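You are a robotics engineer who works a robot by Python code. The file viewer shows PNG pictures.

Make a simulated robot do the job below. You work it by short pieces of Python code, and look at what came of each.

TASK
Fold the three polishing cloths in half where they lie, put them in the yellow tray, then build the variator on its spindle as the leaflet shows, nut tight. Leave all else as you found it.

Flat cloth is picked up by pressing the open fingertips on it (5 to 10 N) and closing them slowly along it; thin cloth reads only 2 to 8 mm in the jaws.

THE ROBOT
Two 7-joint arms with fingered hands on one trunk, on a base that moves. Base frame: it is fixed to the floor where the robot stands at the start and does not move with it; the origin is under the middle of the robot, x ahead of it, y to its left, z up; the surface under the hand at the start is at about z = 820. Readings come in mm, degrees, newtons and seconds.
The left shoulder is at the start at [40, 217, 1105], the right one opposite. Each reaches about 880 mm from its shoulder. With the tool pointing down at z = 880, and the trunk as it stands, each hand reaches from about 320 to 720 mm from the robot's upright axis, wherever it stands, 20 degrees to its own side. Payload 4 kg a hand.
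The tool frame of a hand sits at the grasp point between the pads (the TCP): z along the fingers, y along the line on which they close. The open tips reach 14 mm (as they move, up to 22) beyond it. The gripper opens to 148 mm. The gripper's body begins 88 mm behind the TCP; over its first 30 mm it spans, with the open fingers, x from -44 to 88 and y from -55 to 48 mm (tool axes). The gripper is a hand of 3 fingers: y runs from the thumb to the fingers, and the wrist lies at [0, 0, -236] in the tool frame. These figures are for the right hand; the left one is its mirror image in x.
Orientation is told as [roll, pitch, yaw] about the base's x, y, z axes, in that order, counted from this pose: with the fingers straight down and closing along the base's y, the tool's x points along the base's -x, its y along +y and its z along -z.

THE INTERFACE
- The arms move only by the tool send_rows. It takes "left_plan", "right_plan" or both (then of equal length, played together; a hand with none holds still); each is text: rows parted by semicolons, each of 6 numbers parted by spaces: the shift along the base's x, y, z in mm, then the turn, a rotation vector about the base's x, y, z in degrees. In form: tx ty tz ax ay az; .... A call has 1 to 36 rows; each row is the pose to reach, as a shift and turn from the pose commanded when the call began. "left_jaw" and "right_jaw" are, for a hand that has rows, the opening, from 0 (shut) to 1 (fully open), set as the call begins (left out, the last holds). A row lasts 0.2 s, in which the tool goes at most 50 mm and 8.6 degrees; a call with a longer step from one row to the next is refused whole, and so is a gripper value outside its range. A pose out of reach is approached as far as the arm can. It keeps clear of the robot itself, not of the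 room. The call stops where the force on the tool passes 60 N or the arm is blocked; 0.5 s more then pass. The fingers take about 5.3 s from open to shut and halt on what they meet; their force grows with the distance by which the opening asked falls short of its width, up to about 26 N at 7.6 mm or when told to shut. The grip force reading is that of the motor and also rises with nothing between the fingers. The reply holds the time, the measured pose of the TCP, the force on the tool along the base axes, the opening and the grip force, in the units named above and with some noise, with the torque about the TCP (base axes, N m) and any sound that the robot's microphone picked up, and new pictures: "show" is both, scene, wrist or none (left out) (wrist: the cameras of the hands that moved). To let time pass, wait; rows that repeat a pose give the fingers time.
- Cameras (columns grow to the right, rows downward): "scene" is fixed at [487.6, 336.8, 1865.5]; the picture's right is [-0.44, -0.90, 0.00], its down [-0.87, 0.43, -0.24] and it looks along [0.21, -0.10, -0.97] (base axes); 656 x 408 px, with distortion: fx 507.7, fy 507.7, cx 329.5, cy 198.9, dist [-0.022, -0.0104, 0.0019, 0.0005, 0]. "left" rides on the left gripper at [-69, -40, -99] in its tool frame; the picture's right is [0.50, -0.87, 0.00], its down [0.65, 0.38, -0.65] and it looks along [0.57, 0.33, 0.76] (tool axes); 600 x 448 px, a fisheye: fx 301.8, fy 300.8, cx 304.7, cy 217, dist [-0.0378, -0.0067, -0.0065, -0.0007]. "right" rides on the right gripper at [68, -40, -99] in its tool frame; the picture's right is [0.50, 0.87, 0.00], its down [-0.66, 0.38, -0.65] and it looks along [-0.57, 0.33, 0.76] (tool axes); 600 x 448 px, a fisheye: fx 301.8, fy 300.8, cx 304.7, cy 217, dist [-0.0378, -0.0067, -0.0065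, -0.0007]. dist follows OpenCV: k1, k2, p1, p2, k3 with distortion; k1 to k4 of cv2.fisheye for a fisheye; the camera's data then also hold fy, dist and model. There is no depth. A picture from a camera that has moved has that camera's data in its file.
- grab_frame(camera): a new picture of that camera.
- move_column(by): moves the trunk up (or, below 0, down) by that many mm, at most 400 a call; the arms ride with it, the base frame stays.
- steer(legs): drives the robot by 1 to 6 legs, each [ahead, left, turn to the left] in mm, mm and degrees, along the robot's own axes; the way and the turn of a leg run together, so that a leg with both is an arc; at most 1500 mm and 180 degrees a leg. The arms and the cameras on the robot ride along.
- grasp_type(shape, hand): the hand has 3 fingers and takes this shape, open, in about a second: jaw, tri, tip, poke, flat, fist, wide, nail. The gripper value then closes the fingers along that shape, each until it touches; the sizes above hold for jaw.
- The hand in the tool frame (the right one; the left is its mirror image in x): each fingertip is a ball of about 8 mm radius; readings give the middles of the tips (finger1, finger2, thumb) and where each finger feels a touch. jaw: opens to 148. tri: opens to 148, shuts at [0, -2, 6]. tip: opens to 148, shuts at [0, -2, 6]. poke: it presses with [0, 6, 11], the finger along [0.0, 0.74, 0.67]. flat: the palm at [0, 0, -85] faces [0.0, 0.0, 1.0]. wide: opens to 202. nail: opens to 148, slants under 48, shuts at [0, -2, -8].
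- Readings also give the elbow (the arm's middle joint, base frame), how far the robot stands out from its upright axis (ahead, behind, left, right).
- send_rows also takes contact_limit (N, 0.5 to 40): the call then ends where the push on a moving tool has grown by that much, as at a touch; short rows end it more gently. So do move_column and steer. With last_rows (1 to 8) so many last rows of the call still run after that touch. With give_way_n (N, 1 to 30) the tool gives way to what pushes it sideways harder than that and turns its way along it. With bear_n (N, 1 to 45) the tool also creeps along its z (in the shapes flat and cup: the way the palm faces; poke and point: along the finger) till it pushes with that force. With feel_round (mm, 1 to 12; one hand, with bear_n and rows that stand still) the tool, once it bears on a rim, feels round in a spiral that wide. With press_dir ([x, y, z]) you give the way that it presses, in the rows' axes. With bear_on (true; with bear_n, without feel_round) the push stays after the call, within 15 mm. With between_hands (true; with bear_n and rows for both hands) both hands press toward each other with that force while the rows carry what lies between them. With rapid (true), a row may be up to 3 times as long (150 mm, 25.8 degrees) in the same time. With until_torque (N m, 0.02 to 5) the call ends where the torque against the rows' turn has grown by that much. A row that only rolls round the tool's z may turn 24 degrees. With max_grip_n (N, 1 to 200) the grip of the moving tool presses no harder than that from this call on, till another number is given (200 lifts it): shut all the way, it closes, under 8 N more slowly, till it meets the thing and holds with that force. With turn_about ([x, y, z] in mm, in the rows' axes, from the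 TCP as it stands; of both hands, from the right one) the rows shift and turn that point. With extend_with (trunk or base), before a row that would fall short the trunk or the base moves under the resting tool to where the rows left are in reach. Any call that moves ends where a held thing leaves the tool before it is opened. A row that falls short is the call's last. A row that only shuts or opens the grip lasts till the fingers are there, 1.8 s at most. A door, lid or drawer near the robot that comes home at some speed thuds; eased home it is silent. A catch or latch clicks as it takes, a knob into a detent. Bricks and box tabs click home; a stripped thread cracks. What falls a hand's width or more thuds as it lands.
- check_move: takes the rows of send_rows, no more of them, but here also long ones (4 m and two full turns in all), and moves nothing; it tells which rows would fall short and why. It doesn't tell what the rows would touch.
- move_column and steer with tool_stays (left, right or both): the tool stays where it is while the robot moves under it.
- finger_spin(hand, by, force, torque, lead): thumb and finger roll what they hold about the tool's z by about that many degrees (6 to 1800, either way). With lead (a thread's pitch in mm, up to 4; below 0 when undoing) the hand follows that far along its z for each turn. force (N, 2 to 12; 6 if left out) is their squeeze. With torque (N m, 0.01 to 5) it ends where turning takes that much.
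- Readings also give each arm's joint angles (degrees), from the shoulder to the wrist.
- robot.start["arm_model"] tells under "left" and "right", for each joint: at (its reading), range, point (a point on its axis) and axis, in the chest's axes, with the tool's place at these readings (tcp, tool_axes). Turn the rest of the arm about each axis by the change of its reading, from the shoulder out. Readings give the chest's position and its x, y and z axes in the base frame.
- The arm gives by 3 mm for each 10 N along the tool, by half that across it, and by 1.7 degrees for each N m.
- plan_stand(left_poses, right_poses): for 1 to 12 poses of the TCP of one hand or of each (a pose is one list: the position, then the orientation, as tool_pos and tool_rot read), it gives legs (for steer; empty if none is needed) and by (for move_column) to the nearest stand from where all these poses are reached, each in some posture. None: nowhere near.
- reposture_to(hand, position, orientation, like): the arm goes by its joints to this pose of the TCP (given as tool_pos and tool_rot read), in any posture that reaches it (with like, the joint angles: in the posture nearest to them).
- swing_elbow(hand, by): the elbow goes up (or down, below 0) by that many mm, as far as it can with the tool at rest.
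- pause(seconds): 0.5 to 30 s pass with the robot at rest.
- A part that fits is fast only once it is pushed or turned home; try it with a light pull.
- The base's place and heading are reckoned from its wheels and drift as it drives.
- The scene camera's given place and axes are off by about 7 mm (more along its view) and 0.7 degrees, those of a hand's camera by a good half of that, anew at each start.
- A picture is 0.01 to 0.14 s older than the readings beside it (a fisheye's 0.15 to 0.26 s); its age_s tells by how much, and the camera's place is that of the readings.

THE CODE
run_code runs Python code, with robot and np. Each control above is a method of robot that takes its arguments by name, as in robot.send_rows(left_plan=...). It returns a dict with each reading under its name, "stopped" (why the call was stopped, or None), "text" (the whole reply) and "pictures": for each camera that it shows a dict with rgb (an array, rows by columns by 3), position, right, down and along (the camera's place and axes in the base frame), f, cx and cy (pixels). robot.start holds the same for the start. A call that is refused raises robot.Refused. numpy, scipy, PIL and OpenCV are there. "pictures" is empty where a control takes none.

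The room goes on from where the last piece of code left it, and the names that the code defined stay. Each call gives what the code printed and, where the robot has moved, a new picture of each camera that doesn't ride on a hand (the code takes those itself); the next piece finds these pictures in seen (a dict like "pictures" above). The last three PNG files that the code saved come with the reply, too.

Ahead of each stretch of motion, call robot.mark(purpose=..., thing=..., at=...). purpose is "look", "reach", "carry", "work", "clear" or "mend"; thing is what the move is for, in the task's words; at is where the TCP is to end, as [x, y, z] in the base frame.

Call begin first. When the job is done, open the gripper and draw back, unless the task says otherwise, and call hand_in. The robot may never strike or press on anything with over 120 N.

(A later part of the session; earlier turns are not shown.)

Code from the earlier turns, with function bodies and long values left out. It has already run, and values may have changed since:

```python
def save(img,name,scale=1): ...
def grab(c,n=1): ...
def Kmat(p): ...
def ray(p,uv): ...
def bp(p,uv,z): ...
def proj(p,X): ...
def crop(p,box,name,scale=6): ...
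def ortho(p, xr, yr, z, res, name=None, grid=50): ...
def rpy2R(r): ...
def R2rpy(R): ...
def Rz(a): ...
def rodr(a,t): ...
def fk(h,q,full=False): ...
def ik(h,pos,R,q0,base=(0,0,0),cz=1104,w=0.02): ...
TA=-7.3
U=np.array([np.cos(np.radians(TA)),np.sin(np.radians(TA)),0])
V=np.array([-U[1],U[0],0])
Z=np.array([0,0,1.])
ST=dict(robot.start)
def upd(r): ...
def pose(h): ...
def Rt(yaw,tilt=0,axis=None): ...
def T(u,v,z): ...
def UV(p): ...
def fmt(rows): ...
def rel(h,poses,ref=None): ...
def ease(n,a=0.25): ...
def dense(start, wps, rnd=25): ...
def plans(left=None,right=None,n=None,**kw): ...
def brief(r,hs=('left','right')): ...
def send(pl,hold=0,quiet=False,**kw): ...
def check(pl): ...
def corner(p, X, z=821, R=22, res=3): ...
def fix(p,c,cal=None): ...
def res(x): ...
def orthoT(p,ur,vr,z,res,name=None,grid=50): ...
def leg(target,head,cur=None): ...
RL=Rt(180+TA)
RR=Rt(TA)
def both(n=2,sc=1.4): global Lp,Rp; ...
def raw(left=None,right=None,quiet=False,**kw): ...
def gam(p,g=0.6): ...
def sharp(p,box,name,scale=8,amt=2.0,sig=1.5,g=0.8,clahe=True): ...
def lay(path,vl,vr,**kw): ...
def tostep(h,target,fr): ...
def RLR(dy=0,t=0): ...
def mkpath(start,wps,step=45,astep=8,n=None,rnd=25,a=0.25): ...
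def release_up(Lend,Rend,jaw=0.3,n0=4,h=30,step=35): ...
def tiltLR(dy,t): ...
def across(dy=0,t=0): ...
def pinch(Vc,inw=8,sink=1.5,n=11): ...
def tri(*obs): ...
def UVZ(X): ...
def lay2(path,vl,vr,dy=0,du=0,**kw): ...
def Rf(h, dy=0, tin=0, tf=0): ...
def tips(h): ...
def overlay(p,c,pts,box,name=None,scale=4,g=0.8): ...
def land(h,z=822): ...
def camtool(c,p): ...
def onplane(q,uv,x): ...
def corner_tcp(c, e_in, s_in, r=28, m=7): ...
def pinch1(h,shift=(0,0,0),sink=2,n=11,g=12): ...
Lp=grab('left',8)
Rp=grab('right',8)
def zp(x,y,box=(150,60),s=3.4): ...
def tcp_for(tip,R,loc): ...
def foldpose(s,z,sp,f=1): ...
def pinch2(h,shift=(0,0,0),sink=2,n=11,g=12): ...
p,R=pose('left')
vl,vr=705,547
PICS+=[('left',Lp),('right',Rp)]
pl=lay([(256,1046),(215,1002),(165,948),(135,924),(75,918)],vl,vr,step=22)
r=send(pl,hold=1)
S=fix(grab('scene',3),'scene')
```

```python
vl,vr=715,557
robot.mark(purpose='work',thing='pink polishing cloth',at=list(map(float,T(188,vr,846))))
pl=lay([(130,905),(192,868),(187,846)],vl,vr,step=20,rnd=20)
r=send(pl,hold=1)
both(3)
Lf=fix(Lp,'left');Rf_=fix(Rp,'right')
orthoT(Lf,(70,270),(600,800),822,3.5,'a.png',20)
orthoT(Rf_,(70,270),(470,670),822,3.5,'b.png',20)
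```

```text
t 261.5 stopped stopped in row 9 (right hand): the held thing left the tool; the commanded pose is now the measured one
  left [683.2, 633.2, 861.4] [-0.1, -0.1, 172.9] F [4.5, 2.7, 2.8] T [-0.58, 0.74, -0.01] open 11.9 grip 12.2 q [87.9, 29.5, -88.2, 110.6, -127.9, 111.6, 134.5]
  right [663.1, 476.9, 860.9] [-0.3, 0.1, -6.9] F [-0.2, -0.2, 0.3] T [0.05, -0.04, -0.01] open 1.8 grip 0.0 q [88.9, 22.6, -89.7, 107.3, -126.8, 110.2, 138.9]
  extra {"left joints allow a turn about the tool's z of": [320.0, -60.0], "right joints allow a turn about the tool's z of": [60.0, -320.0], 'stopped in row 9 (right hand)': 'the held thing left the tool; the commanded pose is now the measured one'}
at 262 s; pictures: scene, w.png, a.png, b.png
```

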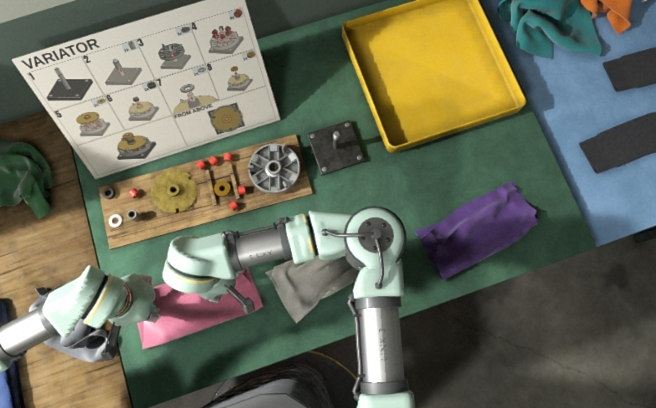

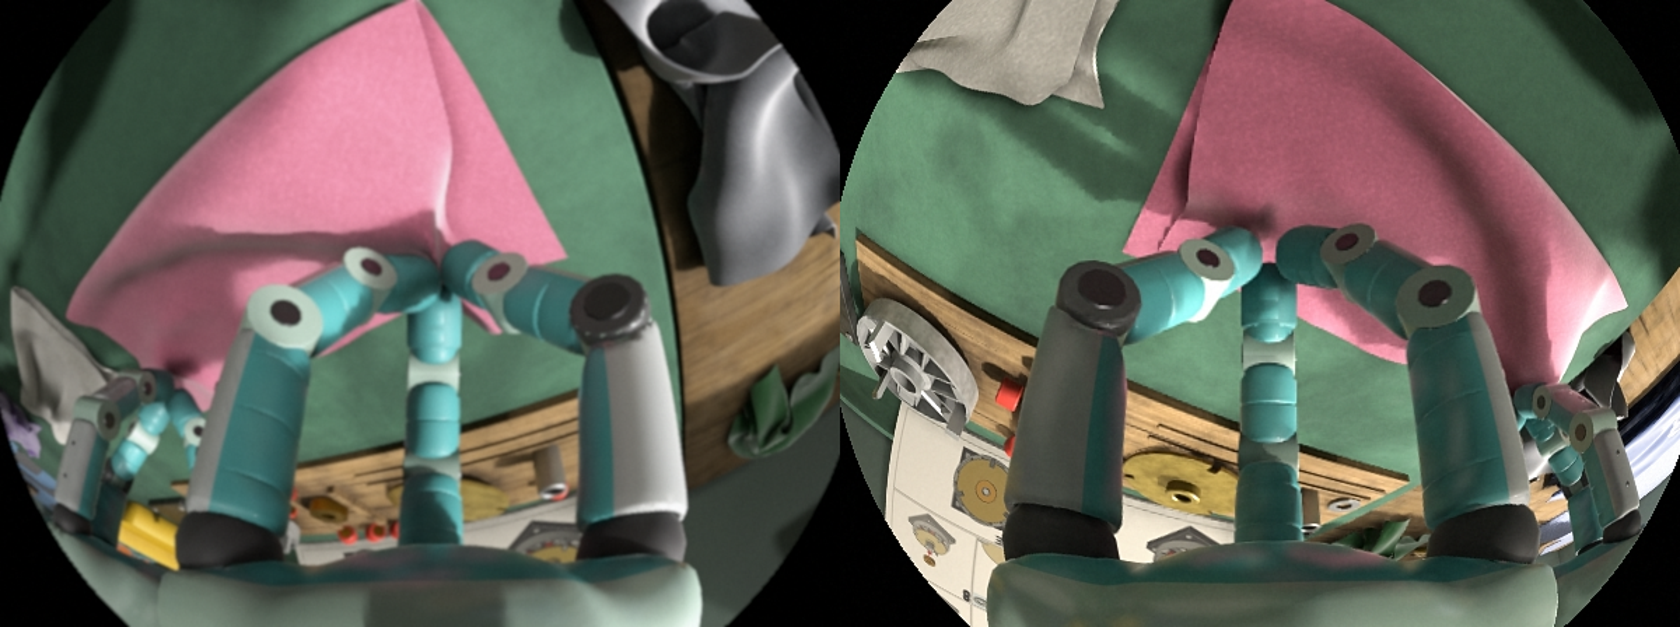

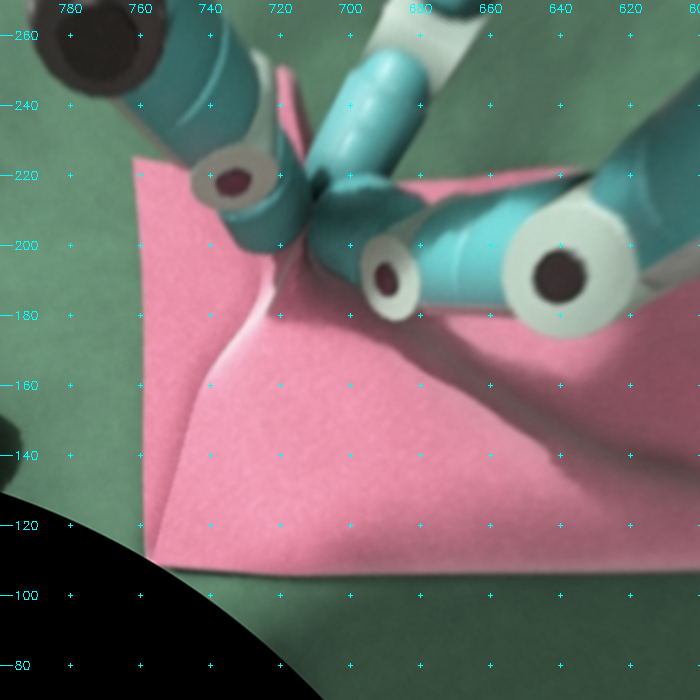

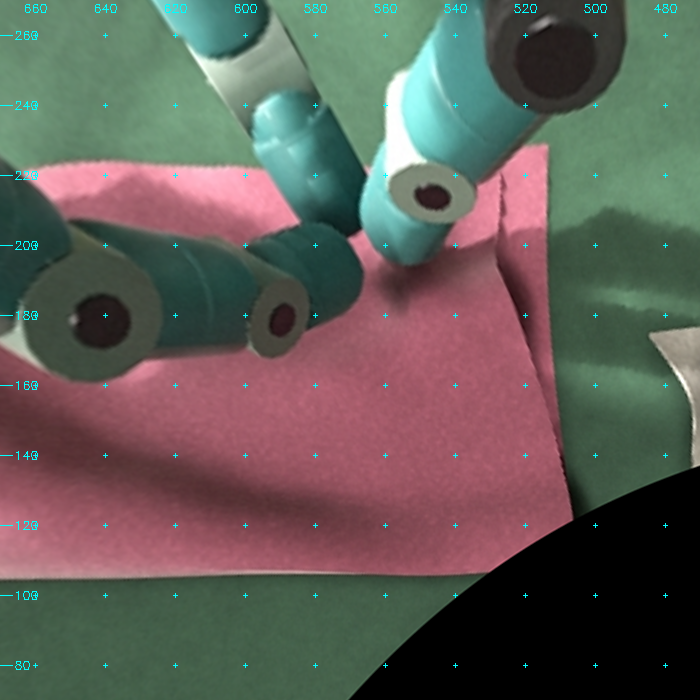

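```python
robot.mark(purpose='work',thing='pink polishing cloth',at=list(map(float,T(190,718,840))))
pl=plans(left=[(T(190,718,850),RL),(T(189,718,838),RL)],step=10)
r=send(pl)
robot.mark(purpose='clear',thing='pink polishing cloth',at=list(map(float,T(194,724,868))))
pL=pose('left')[0]; pR=pose('right')[0]
Lr=[Z*0]*5+[Z*2,Z*7,Z*15+V*2,Z*24+V*4+U*3,Z*30+V*6+U*5]
Rr=[(T(195,547,868)-pR)*f for f in np.linspace(0.1,1,10)]
r=raw(left=Lr,right=Rr,left_jaw=0.27,right_jaw=0.27)
both(4)
Lf=fix(Lp,'left');Rf_=fix(Rp,'right')
orthoT(Lf,(70,270),(600,800),822,3.5,'a.png',20)
orthoT(Rf_,(70,270),(470,670),822,3.5,'b.png',20)
```

```text
t 263.0 stopped None
  left [684.9, 636.5, 838.1] [-0.1, -0.1, 172.9] F [4.0, 2.0, 2.5] T [-0.46, 0.66, 0.0] open 11.9 grip 11.7 q [85.4, 29.9, -89.2, 110.3, -129.8, 109.6, 134.9]
  extra {"left joints allow a turn about the tool's z of": [320.0, -60.0]}
t 265.4 stopped None
  left [690.0, 641.7, 867.7] [-0.1, -0.1, 172.9] F [4.8, 2.4, 2.4] T [-0.51, 0.81, -0.03] open 39.3 grip 0.1 q [88.7, 30.7, -88.0, 109.9, -127.3, 111.8, 132.6]
  right [668.6, 466.1, 867.6] [-0.3, 0.0, -6.9] F [-0.2, -0.5, -0.2] T [0.09, -0.06, 0.0] open 38.8 grip 0.1 q [89.8, 23.9, -89.6, 106.7, -126.1, 110.4, 136.9]
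  extra {"left joints allow a turn about the tool's z of": [310.0, -60.0], "right joints allow a turn about the tool's z of": [60.0, -320.0]}
at 265 s; pictures: scene, w.png, a.png, b.png
```

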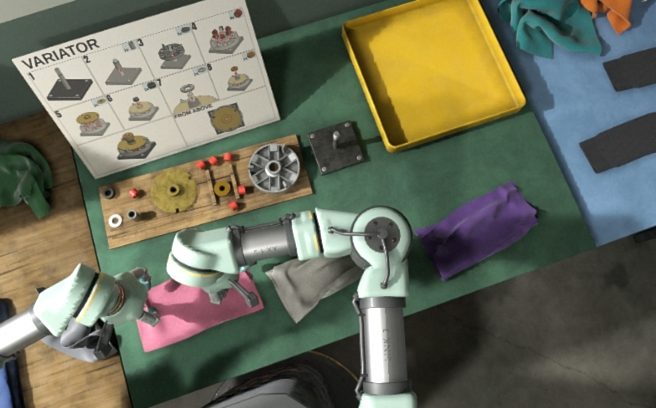

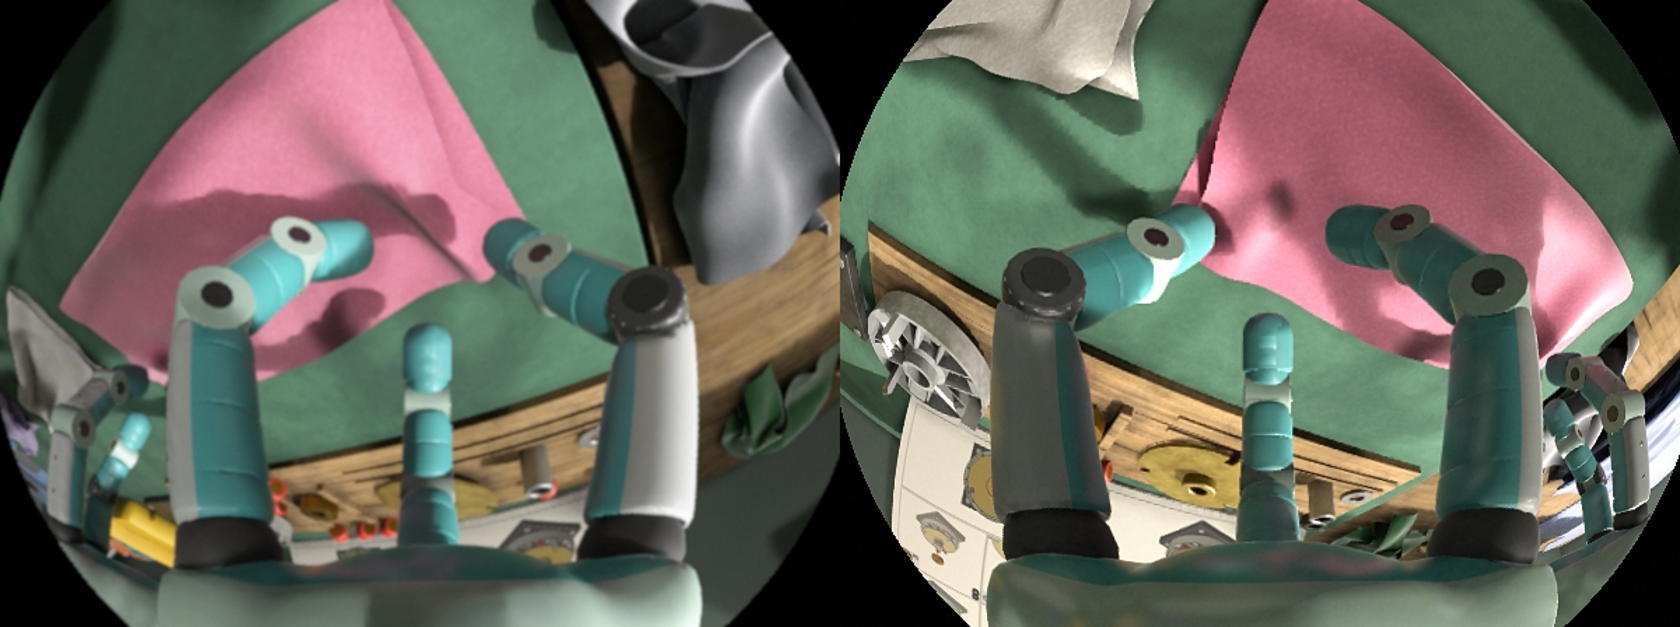

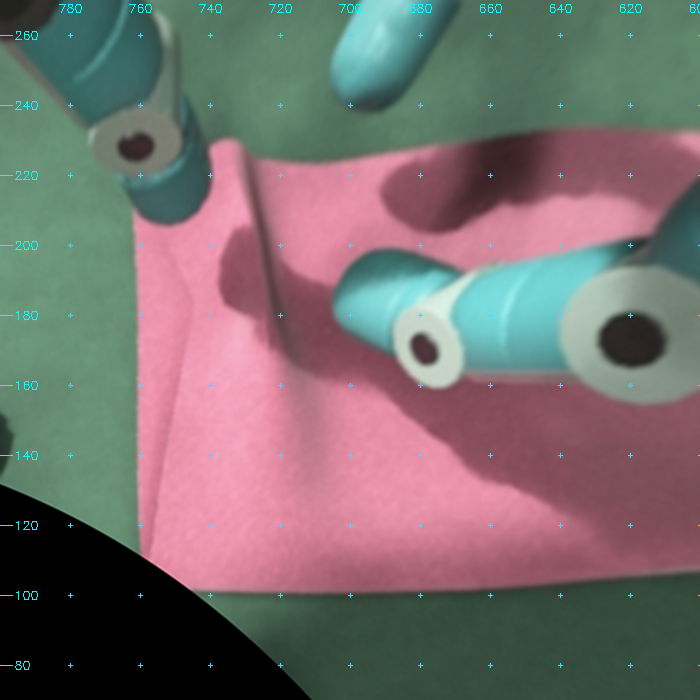

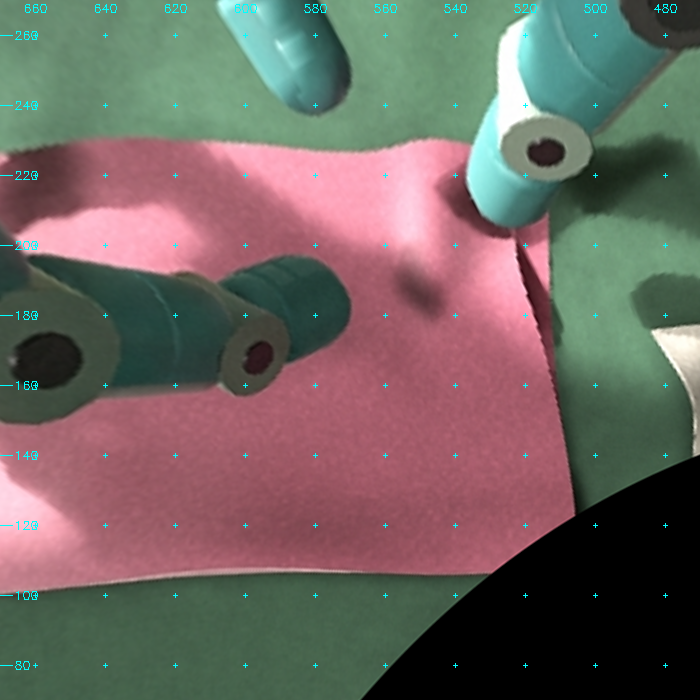

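```python
RRq=Rt(TA+15)
tR=T(203,518,0)-RRq@np.array([0,-28.2,0]); tR[2]=0
tL=T(190,754,0)-RL@np.array([0,-28.2,0]); tL[2]=0
print(UVZ(tR),UVZ(tL))
robot.mark(purpose='reach',thing='pink polishing cloth',at=list(map(float,tR+Z*836)))
pl=plans(left=[(tL+Z*850+V*1.5,RL),(tL+Z*831.5,RL)],right=[(tR+Z*850-V*3,RRq),(tR+Z*831.5,RRq)],step=11,astep=5,rnd=8)
r=send(pl,hold=1)
print([UVZ(t) for t in tips('left')],[UVZ(t) for t in tips('right')])
both(4)
a=overlay(Lp,'left',land('left',821),(270,110,430,270),None,5); b=overlay(Rp,'right',land('right',821),(170,100,330,260),None,5)
save(np.hstack([a,b]),'a.png')
```

```text
[195.7 545.2   0. ] [190.  725.8   0. ]
t 267.4 stopped None
  left [686.9, 643.0, 835.5] [0.1, 0.3, 172.5] F [4.9, 3.4, 10.8] T [-0.6, 0.84, -0.02] open 41.6 grip 5.1 q [85.0, 31.0, -89.2, 110.4, -130.1, 108.9, 133.8]
  right [669.2, 463.9, 836.0] [0.2, -0.3, 7.5] F [-1.0, -1.7, 9.9] T [0.06, -0.16, -0.01] open 40.0 grip 0.1 q [87.6, 24.4, -92.6, 106.4, -126.6, 105.0, 124.5]
  extra {"left joints allow a turn about the tool's z of": [320.0, -60.0], "right joints allow a turn about the tool's z of": [70.0, -300.0]}
[array([166.2, 712.2, 829.3]), array([214.3, 711.9, 829.9]), array([191.1, 754.2, 829. ])] [array([168.7, 551.3, 829.8]), array([215.4, 563.8, 831.1]), array([202.6, 518.1, 830. ])]
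at 267 s; pictures: scene, w.png, a.png
```

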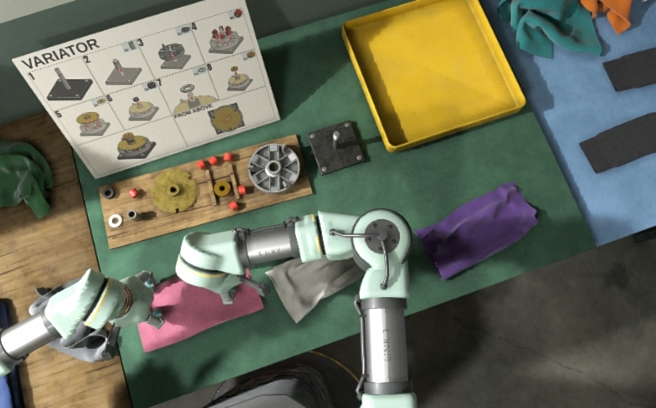

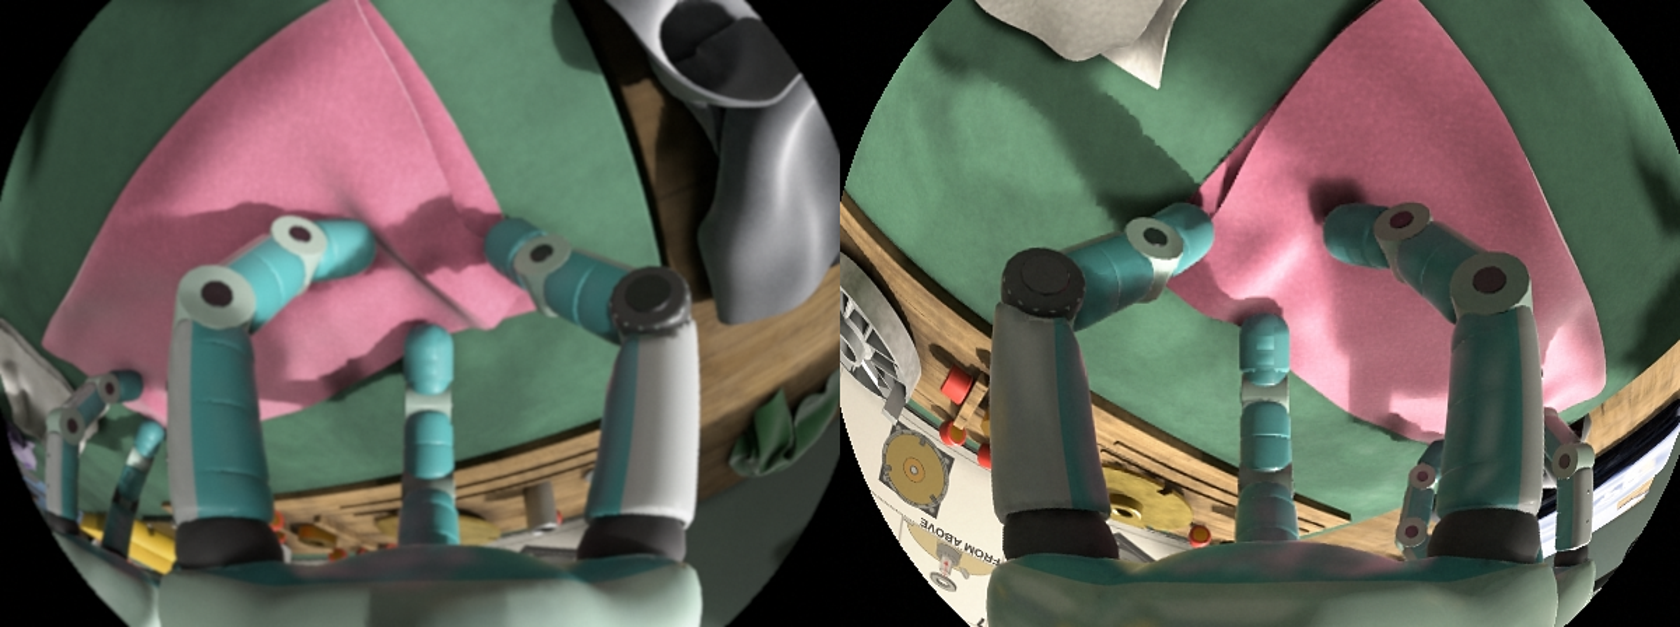

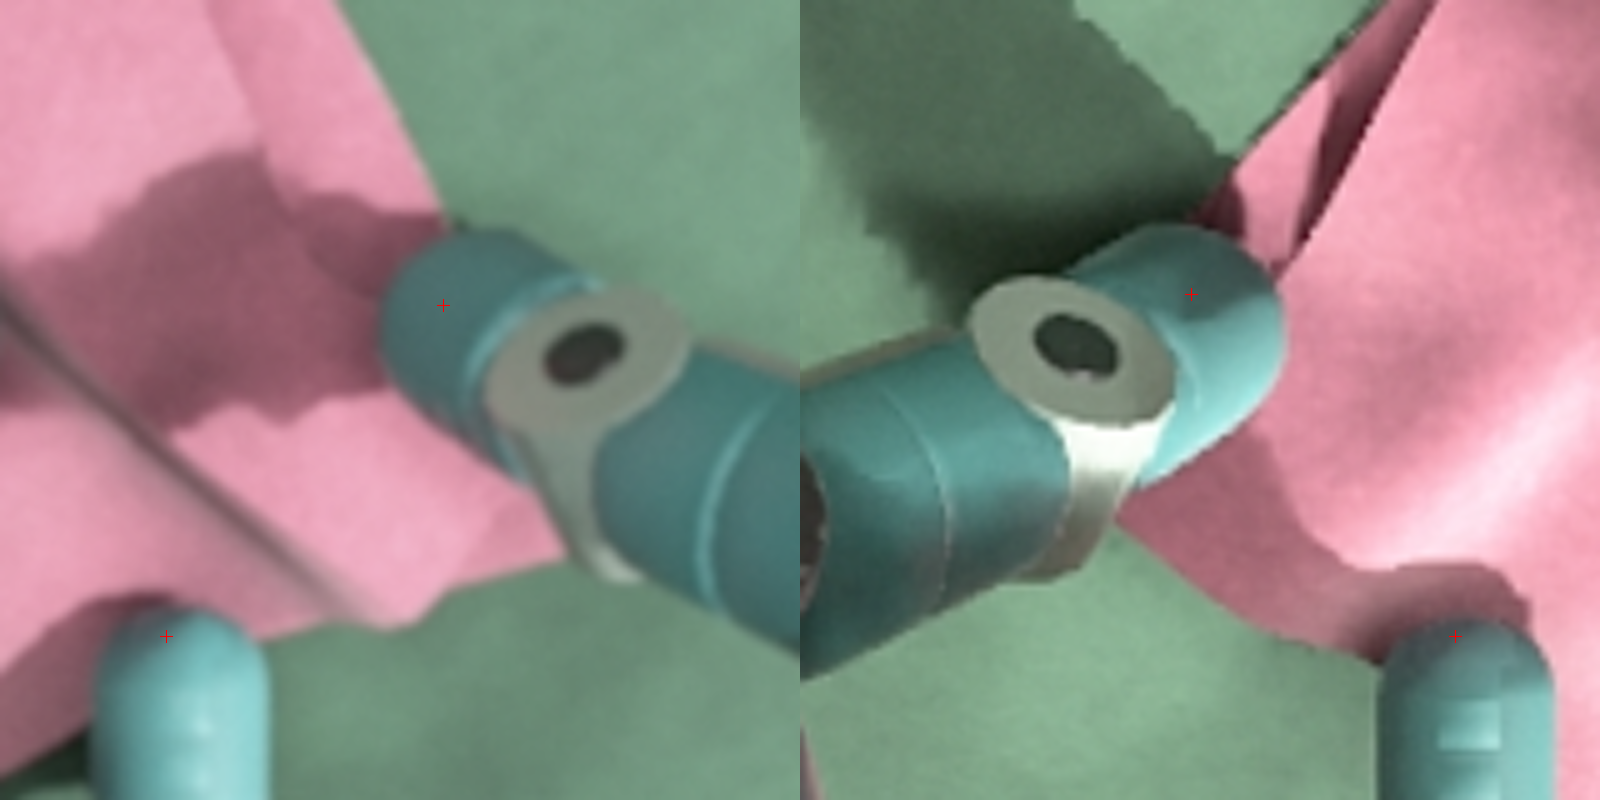

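```python
robot.mark(purpose='work',thing='pink polishing cloth',at=list(map(float,tR+Z*834)))
r=pinch2('left')
r=pinch2('right')
both(4)
a=overlay(Lp,'left',land('left',821),(200,80,420,300),None,3.6); b=overlay(Rp,'right',land('right',821),(190,80,410,300),None,3.6)
save(np.hstack([a,b]),'a.png')
```

```text
t 270.3 stopped None
  left [686.1, 643.0, 833.3] [0.1, 0.1, 172.5] F [4.5, 2.0, 9.8] T [-0.49, 0.8, -0.02] open 16.8 grip 11.5 q [84.7, 31.0, -89.3, 110.4, -130.2, 108.8, 133.8]
  extra {'left_mean force': [4.63, 1.81, 8.74], 'right_mean force': [-0.6, -2.82, 9.72], "left joints allow a turn about the tool's z of": [320.0, -60.0]}
[[-6.3, 3.8, 2.1], [7.4, 3.2, 1.8], [-0.6, -10.5, 2.3]]
t 272.9 stopped None
  right [669.6, 464.8, 833.0] [0.2, -0.3, 7.6] F [1.6, 0.4, 7.2] T [0.13, -0.07, 0.01] open 12.3 grip 11.3 q [87.3, 24.3, -92.8, 106.3, -126.9, 104.8, 124.6]
  extra {'left_mean force': [4.3, 1.55, 10.26], 'right_mean force': [1.18, 0.65, 8.64], "right joints allow a turn about the tool's z of": [70.0, -300.0]}
[[7.1, 4.6, 1.5], [-11.0, 8.5, 1.7], [0.3, -4.6, 2.5]]
at 273 s; pictures: scene, w.png, a.png
```

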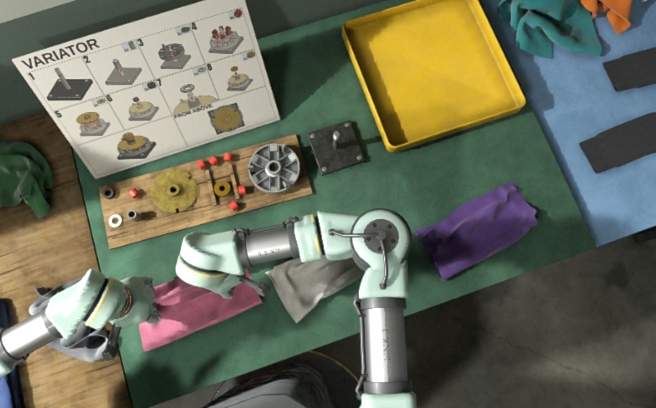

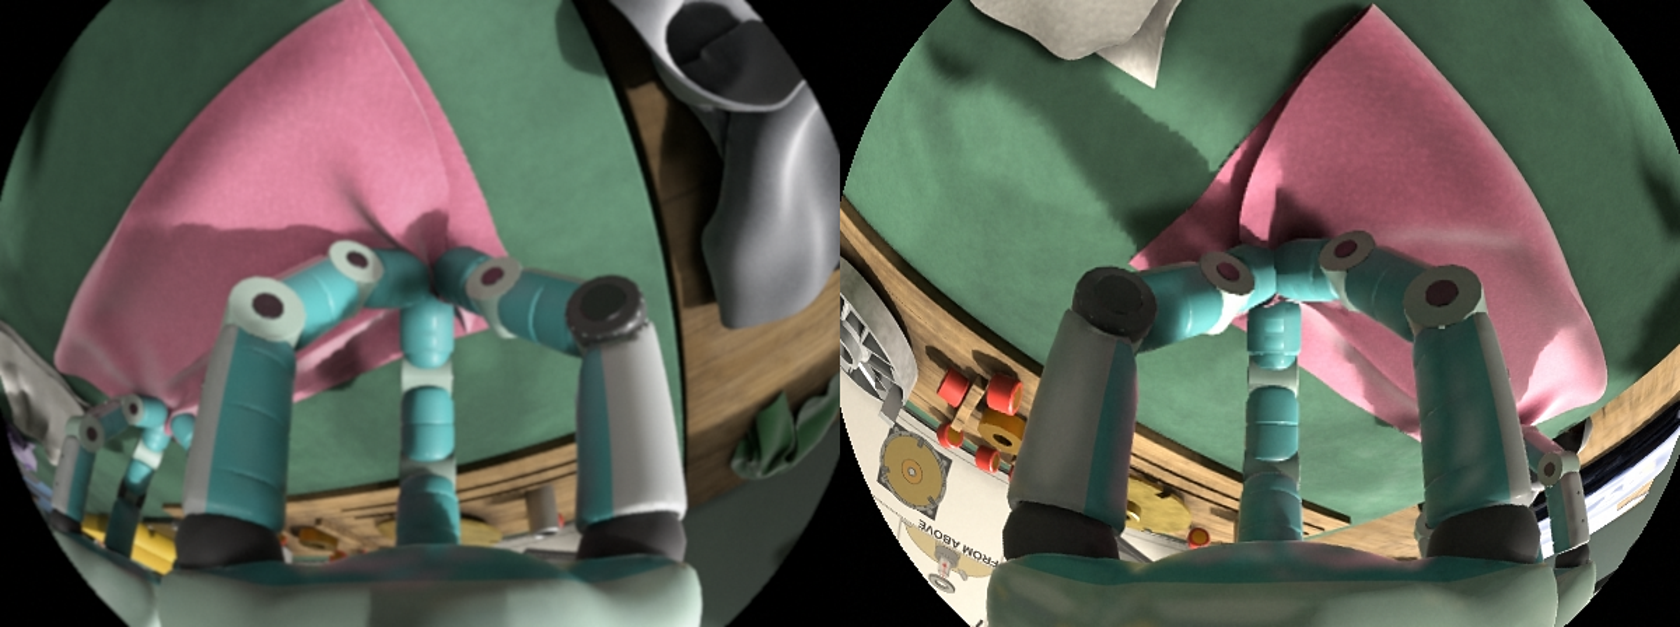

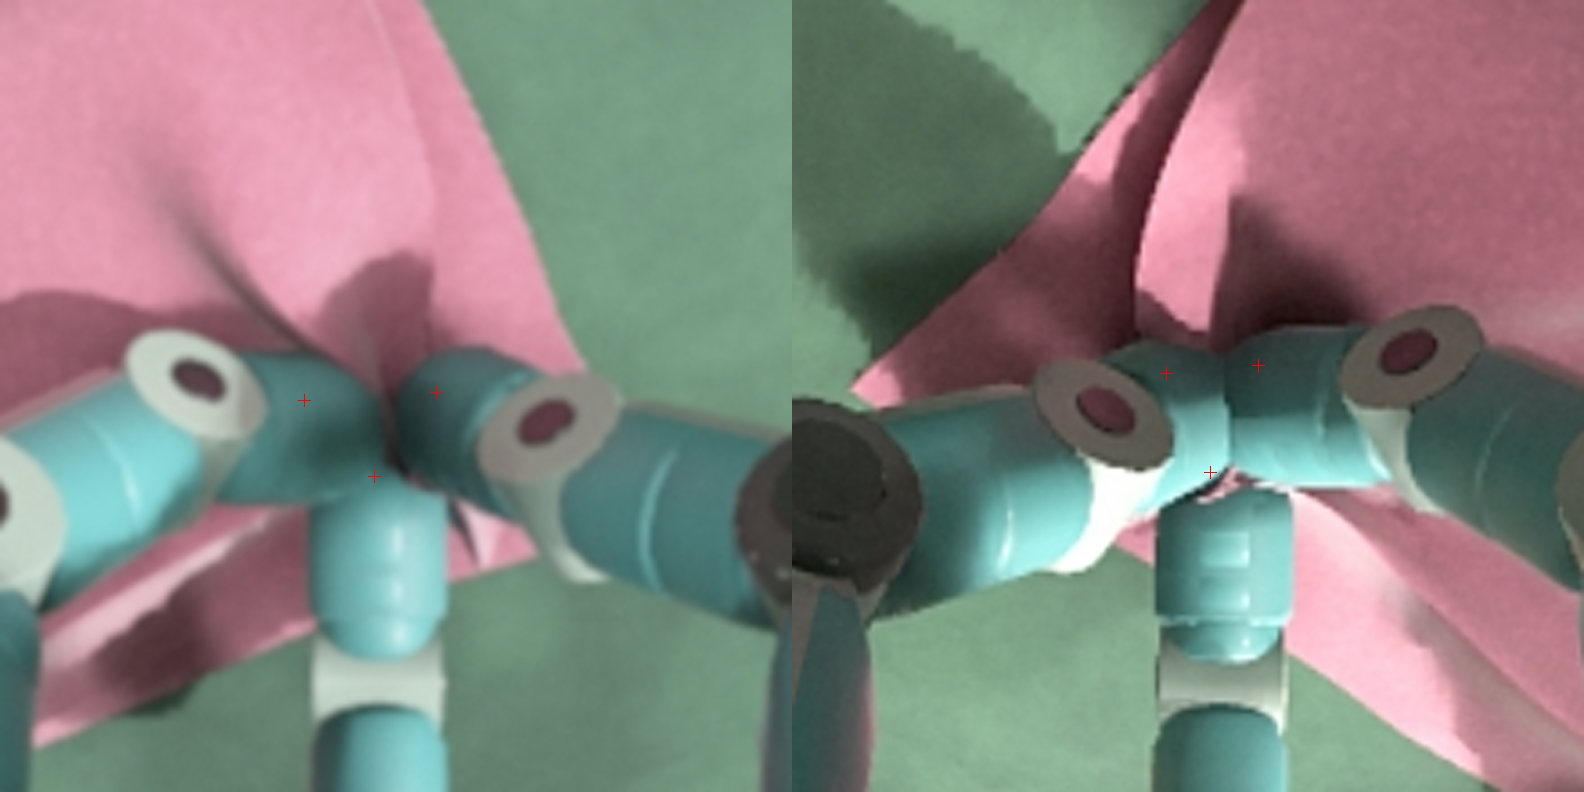

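```python
Lf=fix(Lp,'left');Rf_=fix(Rp,'right')
orthoT(Lf,(70,270),(600,800),822,3.5,'a.png',20)
orthoT(Rf_,(70,270),(470,670),822,3.5,'b.png',20)
print(ST['left_touch'] if 'left_touch' in ST else None, r['text'])
```

```text
[None, None, [-2.0, -17.1, 14.8]] clock: 272.9
left_tool_pos: [686.2, 643.0, 833.4]
left_tool_rot: [0.1, 0.1, 172.4]
left_ft_force: [4.7, 1.6, 9.8]
left_mean force: [4.3, 1.55, 10.26]
left_ft_torque: [-0.56, 0.88, -0.01]
left_opening: 16.5
left_grip_force: 11.9
left_shape: jaw
left_fingertips: [[-7.8, 4.6, 1.4], [7.4, 3.2, 1.8], [-0.6, -10.5, 2.3]]
left_joint angles: [84.7, 31.0, -89.3, 110.5, -130.2, 108.8, 133.9]
left_elbow: [634.0, 919.0, 1076.0]
right_tool_pos: [669.6, 464.8, 833.0]
right_tool_rot: [0.2, -0.3, 7.6]
right_ft_force: [1.6, 0.4, 7.2]
right_mean force: [1.18, 0.65, 8.64]
right_ft_torque: [0.13, -0.07, 0.01]
right_opening: 12.3
right_grip_force: 11.3
right_shape: jaw
right_fingertips: [[7.1, 4.6, 1.5], [-11.0, 8.5, 1.7], [0.3, -4.6, 2.5]]
right_joint angles: [87.3, 24.3, -92.8, 106.3, -126.9, 104.8, 124.6]
right_elbow: [565.0, 204.0, 1088.0]
right joints allow a turn about the tool's z of: [70.0, -300.0]
trunk travel left (down, up): [-275.0, 230.0]
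robot x, y, heading: [222.2, 586.6, -7.2]
stands out: [520.0, 280.0, 440.0, 400.0]
chest position: [228.1, 587.2, 1104.5]
chest axes: [[0.9926, -0.1213, -0.0037], [0.1213, 0.9926, -0.0002], [0.0037, -0.0002, 1.0]]
at 273 s; pictures: a.png, b.png
```

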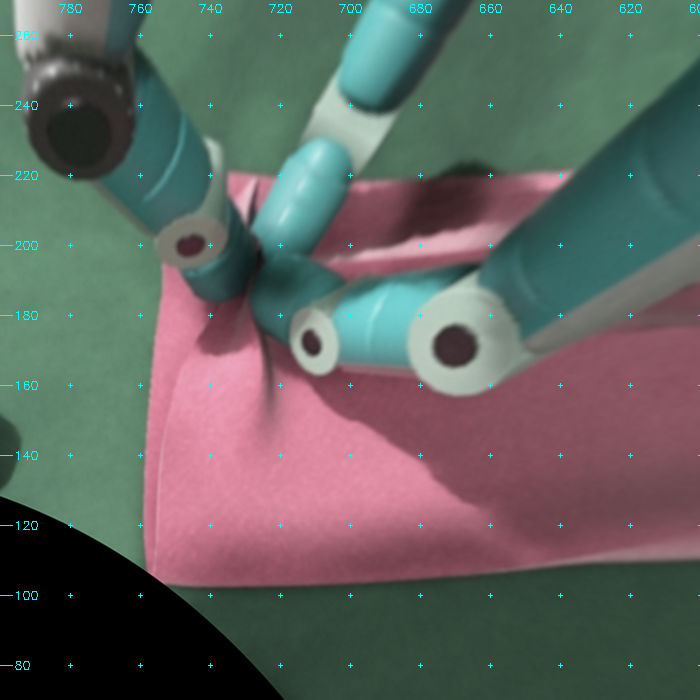

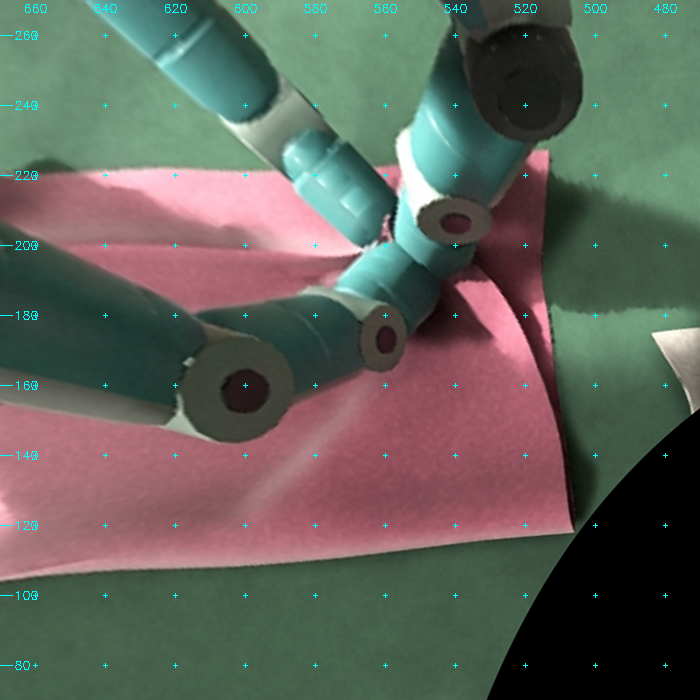

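```python
r=raw(left=[Z*z-V*z*0.12 for z in (3,9,18,26,30)],right=[Z*z+V*z*0.12 for z in (3,9,18,26,30)])
print(ST['left_fingertips'],ST['right_fingertips'],UVZ(pose('left')[0]),UVZ(pose('right')[0]))
both(3)
```

```text
t 274.5 stopped None
  left [686.4, 639.8, 859.6] [0.0, 0.0, 172.4] F [4.7, 2.9, 2.2] T [-0.61, 0.77, -0.04] open 11.1 grip 12.1 q [87.7, 30.5, -88.2, 110.6, -128.1, 111.3, 133.2]
  right [669.5, 467.8, 859.9] [0.1, 0.0, 7.5] F [-0.6, -0.3, -0.3] T [0.03, -0.11, 0.01] open 6.4 grip 12.1 q [90.2, 23.9, -91.5, 106.5, -124.7, 107.2, 124.0]
  extra {"left joints allow a turn about the tool's z of": [310.0, -60.0], "right joints allow a turn about the tool's z of": [70.0, -300.0]}
[[-6.9, 4.4, 3.4], [6.0, 3.8, 2.7], [-0.6, -9.9, 3.8]] [[6.3, 5.4, 3.2], [-11.2, 7.7, 3.5], [0.9, -3.3, 4.2]] [190.5 721.8 859.6] [195.6 549.1 859.9]
at 275 s; pictures: scene, w.png
```

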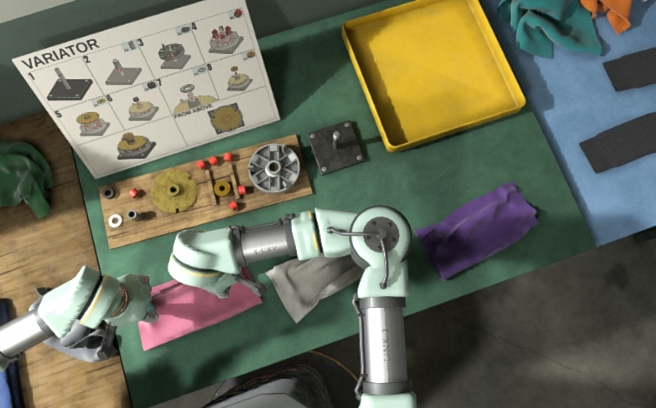

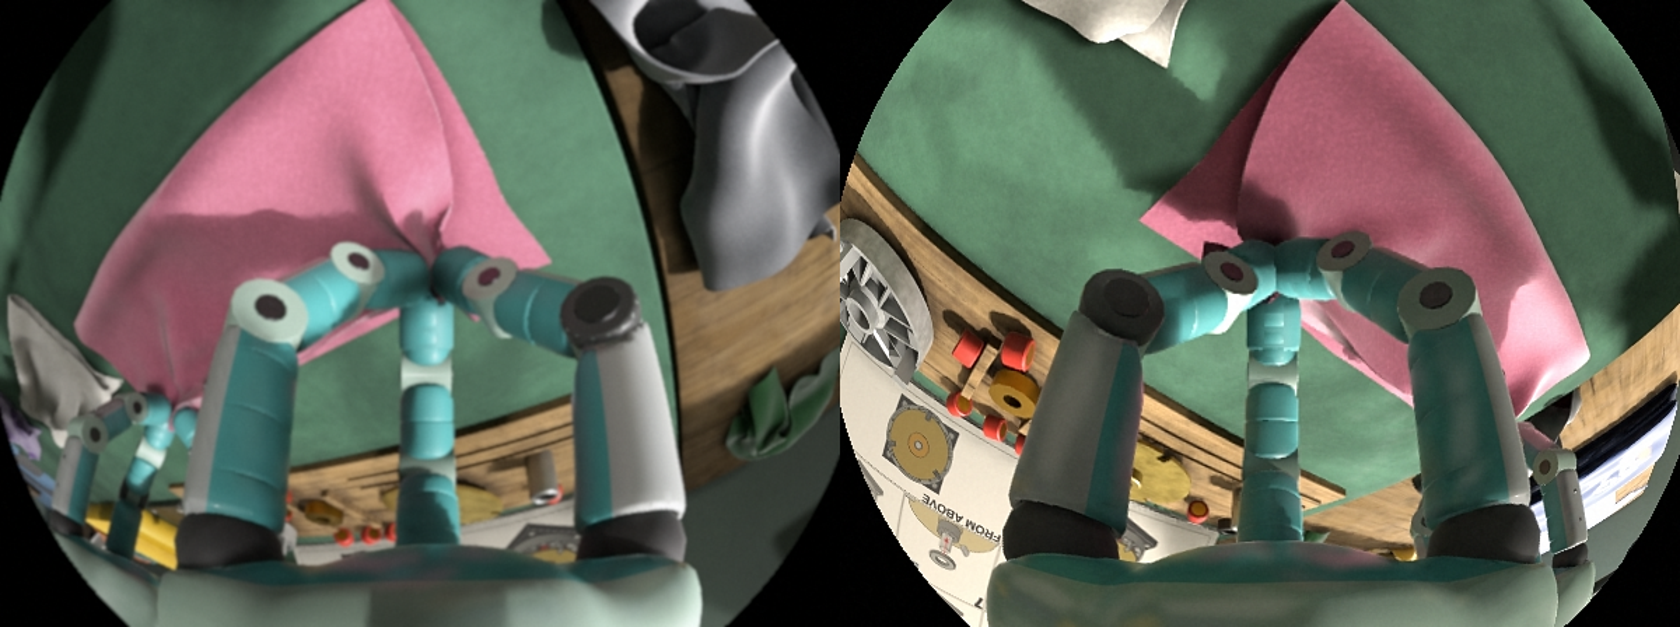

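```python
robot.mark(purpose='mend',thing='pink polishing cloth',at=list(map(float,T(198,545,834))))
pl=plans(left=[(T(192,725,845),RL),(T(192,726,832.5),RL)],right=[(T(198,546,845),RRq),(T(198,545,832.5),RRq)],step=11)
r=send(pl)
r=raw(left=[Z*0]*11,right=[Z*0]*11,left_jaw=0.27,right_jaw=0.27)
both(2)
```

```text
t 275.7 stopped None
  left [688.5, 643.2, 835.7] [0.1, 0.2, 172.5] F [5.3, 0.2, 8.0] T [-0.63, 0.77, 0.01] open 10.4 grip 12.1 q [85.0, 31.0, -89.1, 110.2, -130.1, 109.0, 133.5]
  right [671.4, 463.9, 835.3] [0.2, -0.1, 8.0] F [0.6, 2.2, 6.1] T [0.03, -0.17, 0.01] open 5.5 grip 12.3 q [87.6, 24.3, -92.7, 105.9, -126.5, 105.0, 123.7]
  extra {"left joints allow a turn about the tool's z of": [320.0, -60.0], "right joints allow a turn about the tool's z of": [70.0, -300.0]}
t 279.7 stopped None
  left [688.9, 643.1, 836.2] [0.0, 0.1, 172.5] F [4.3, 2.0, 3.8] T [-0.43, 0.78, 0.0] open 42.0 grip 0.0 q [85.1, 30.9, -89.1, 110.0, -129.9, 109.2, 133.3]
  right [671.7, 464.5, 836.7] [0.1, 0.0, 8.0] F [-1.6, -0.3, 3.3] T [0.09, -0.18, 0.0] open 40.0 grip 0.1 q [87.8, 24.2, -92.7, 105.8, -126.3, 105.2, 123.6]
  extra {'left_mean force': [4.37, 1.9, 3.51], 'right_mean force': [-1.06, 0.08, 2.75], "left joints allow a turn about the tool's z of": [320.0, -60.0], "right joints allow a turn about the tool's z of": [70.0, -300.0]}
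at 280 s; pictures: scene, w.png
```

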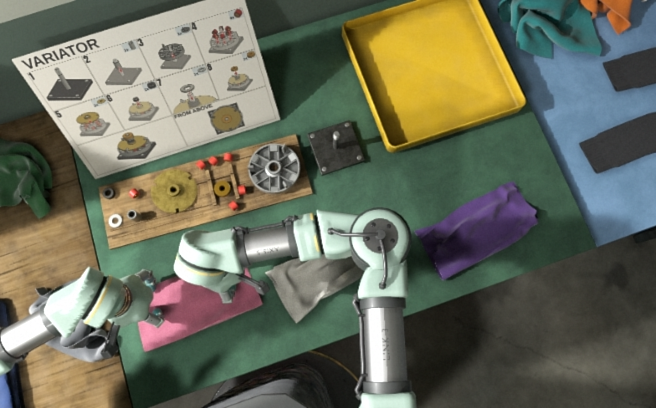

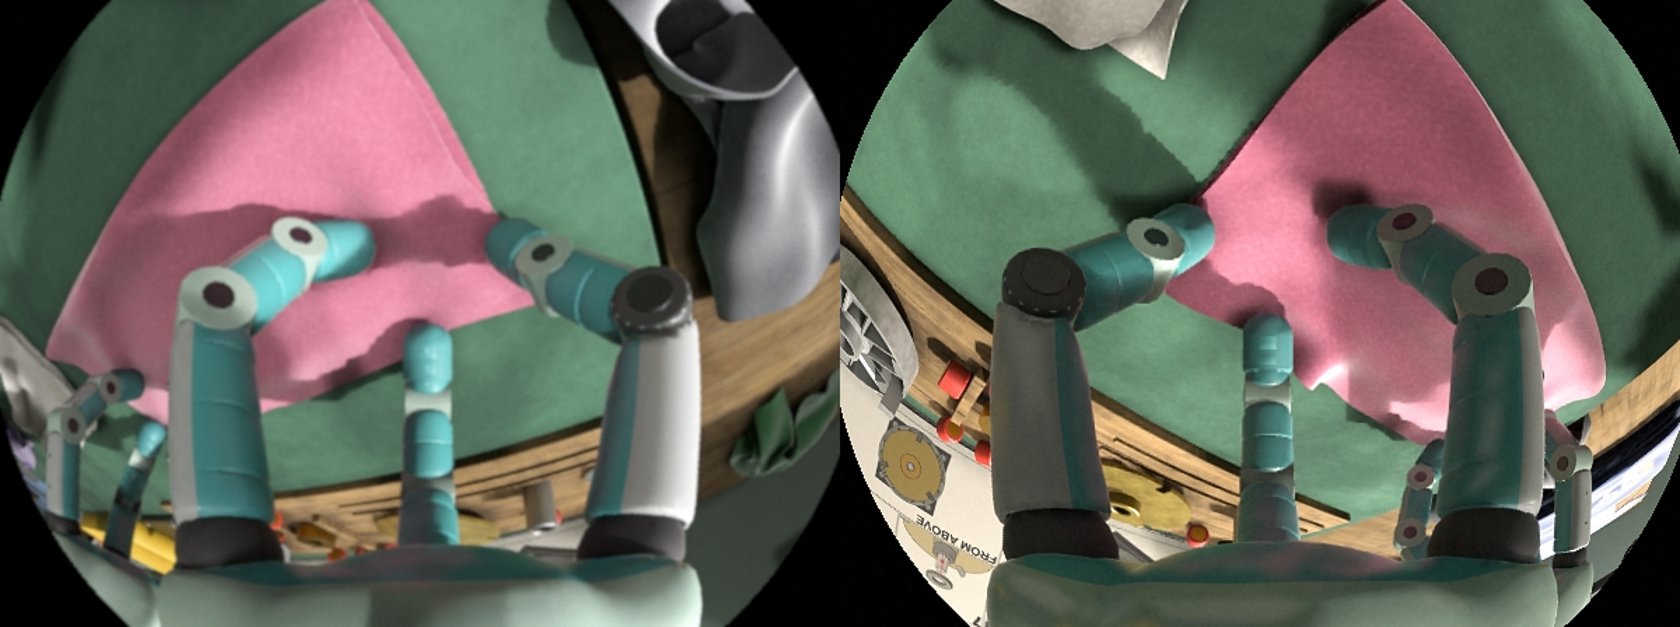

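```python
RLc,RRc=Rt(180+TA-30),Rt(TA+30)
robot.mark(purpose='reach',thing='pink polishing cloth',at=list(map(float,T(126,540,835))))
pL,R1=pose('left'); pR,R2=pose('right')
pl=plans(left=[(pL+Z*22,R1),(T(150,724,872),Rt(180+TA-18)),(T(120,724,864),RLc)],right=[(pR+Z*22,R2),(T(155,541,872),Rt(TA+24)),(T(125,540,864),RRc)],step=22,astep=7,rnd=15)
r=send(pl,hold=1)
both(4)
Lf=fix(Lp,'left');Rf_=fix(Rp,'right')
orthoT(Lf,(60,260),(600,800),822,3.5,'a.png',20)
orthoT(Rf_,(60,260),(470,670),822,3.5,'b.png',20)
print([UVZ(t) for t in tips('left')],[UVZ(t) for t in tips('right')])
```

```text
t 281.8 stopped None
  left [615.8, 651.9, 860.8] [0.1, 0.3, 143.1] F [4.8, 2.1, 2.3] T [-0.45, 0.78, -0.01] open 40.7 grip 0.2 q [89.3, 33.2, -90.4, 126.6, -126.4, 108.8, 118.5]
  right [598.1, 465.7, 859.8] [-0.2, -0.1, 22.6] F [-0.3, -0.3, 0.6] T [0.03, -0.04, 0.01] open 40.2 grip 0.1 q [90.5, 26.8, -92.1, 122.7, -125.2, 107.2, 122.3]
  extra {"left joints allow a turn about the tool's z of": [300.0, -80.0], "right joints allow a turn about the tool's z of": [80.0, -300.0]}
[array([ 91.9, 724. , 855. ]), array([132.8, 701.3, 854. ]), array([133.5, 749.1, 854.8])] [array([ 97.2, 537.8, 853.6]), array([140. , 563.2, 853.9]), array([138.9, 513.9, 854. ])]
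at 282 s; pictures: scene, w.png, a.png, b.png
```

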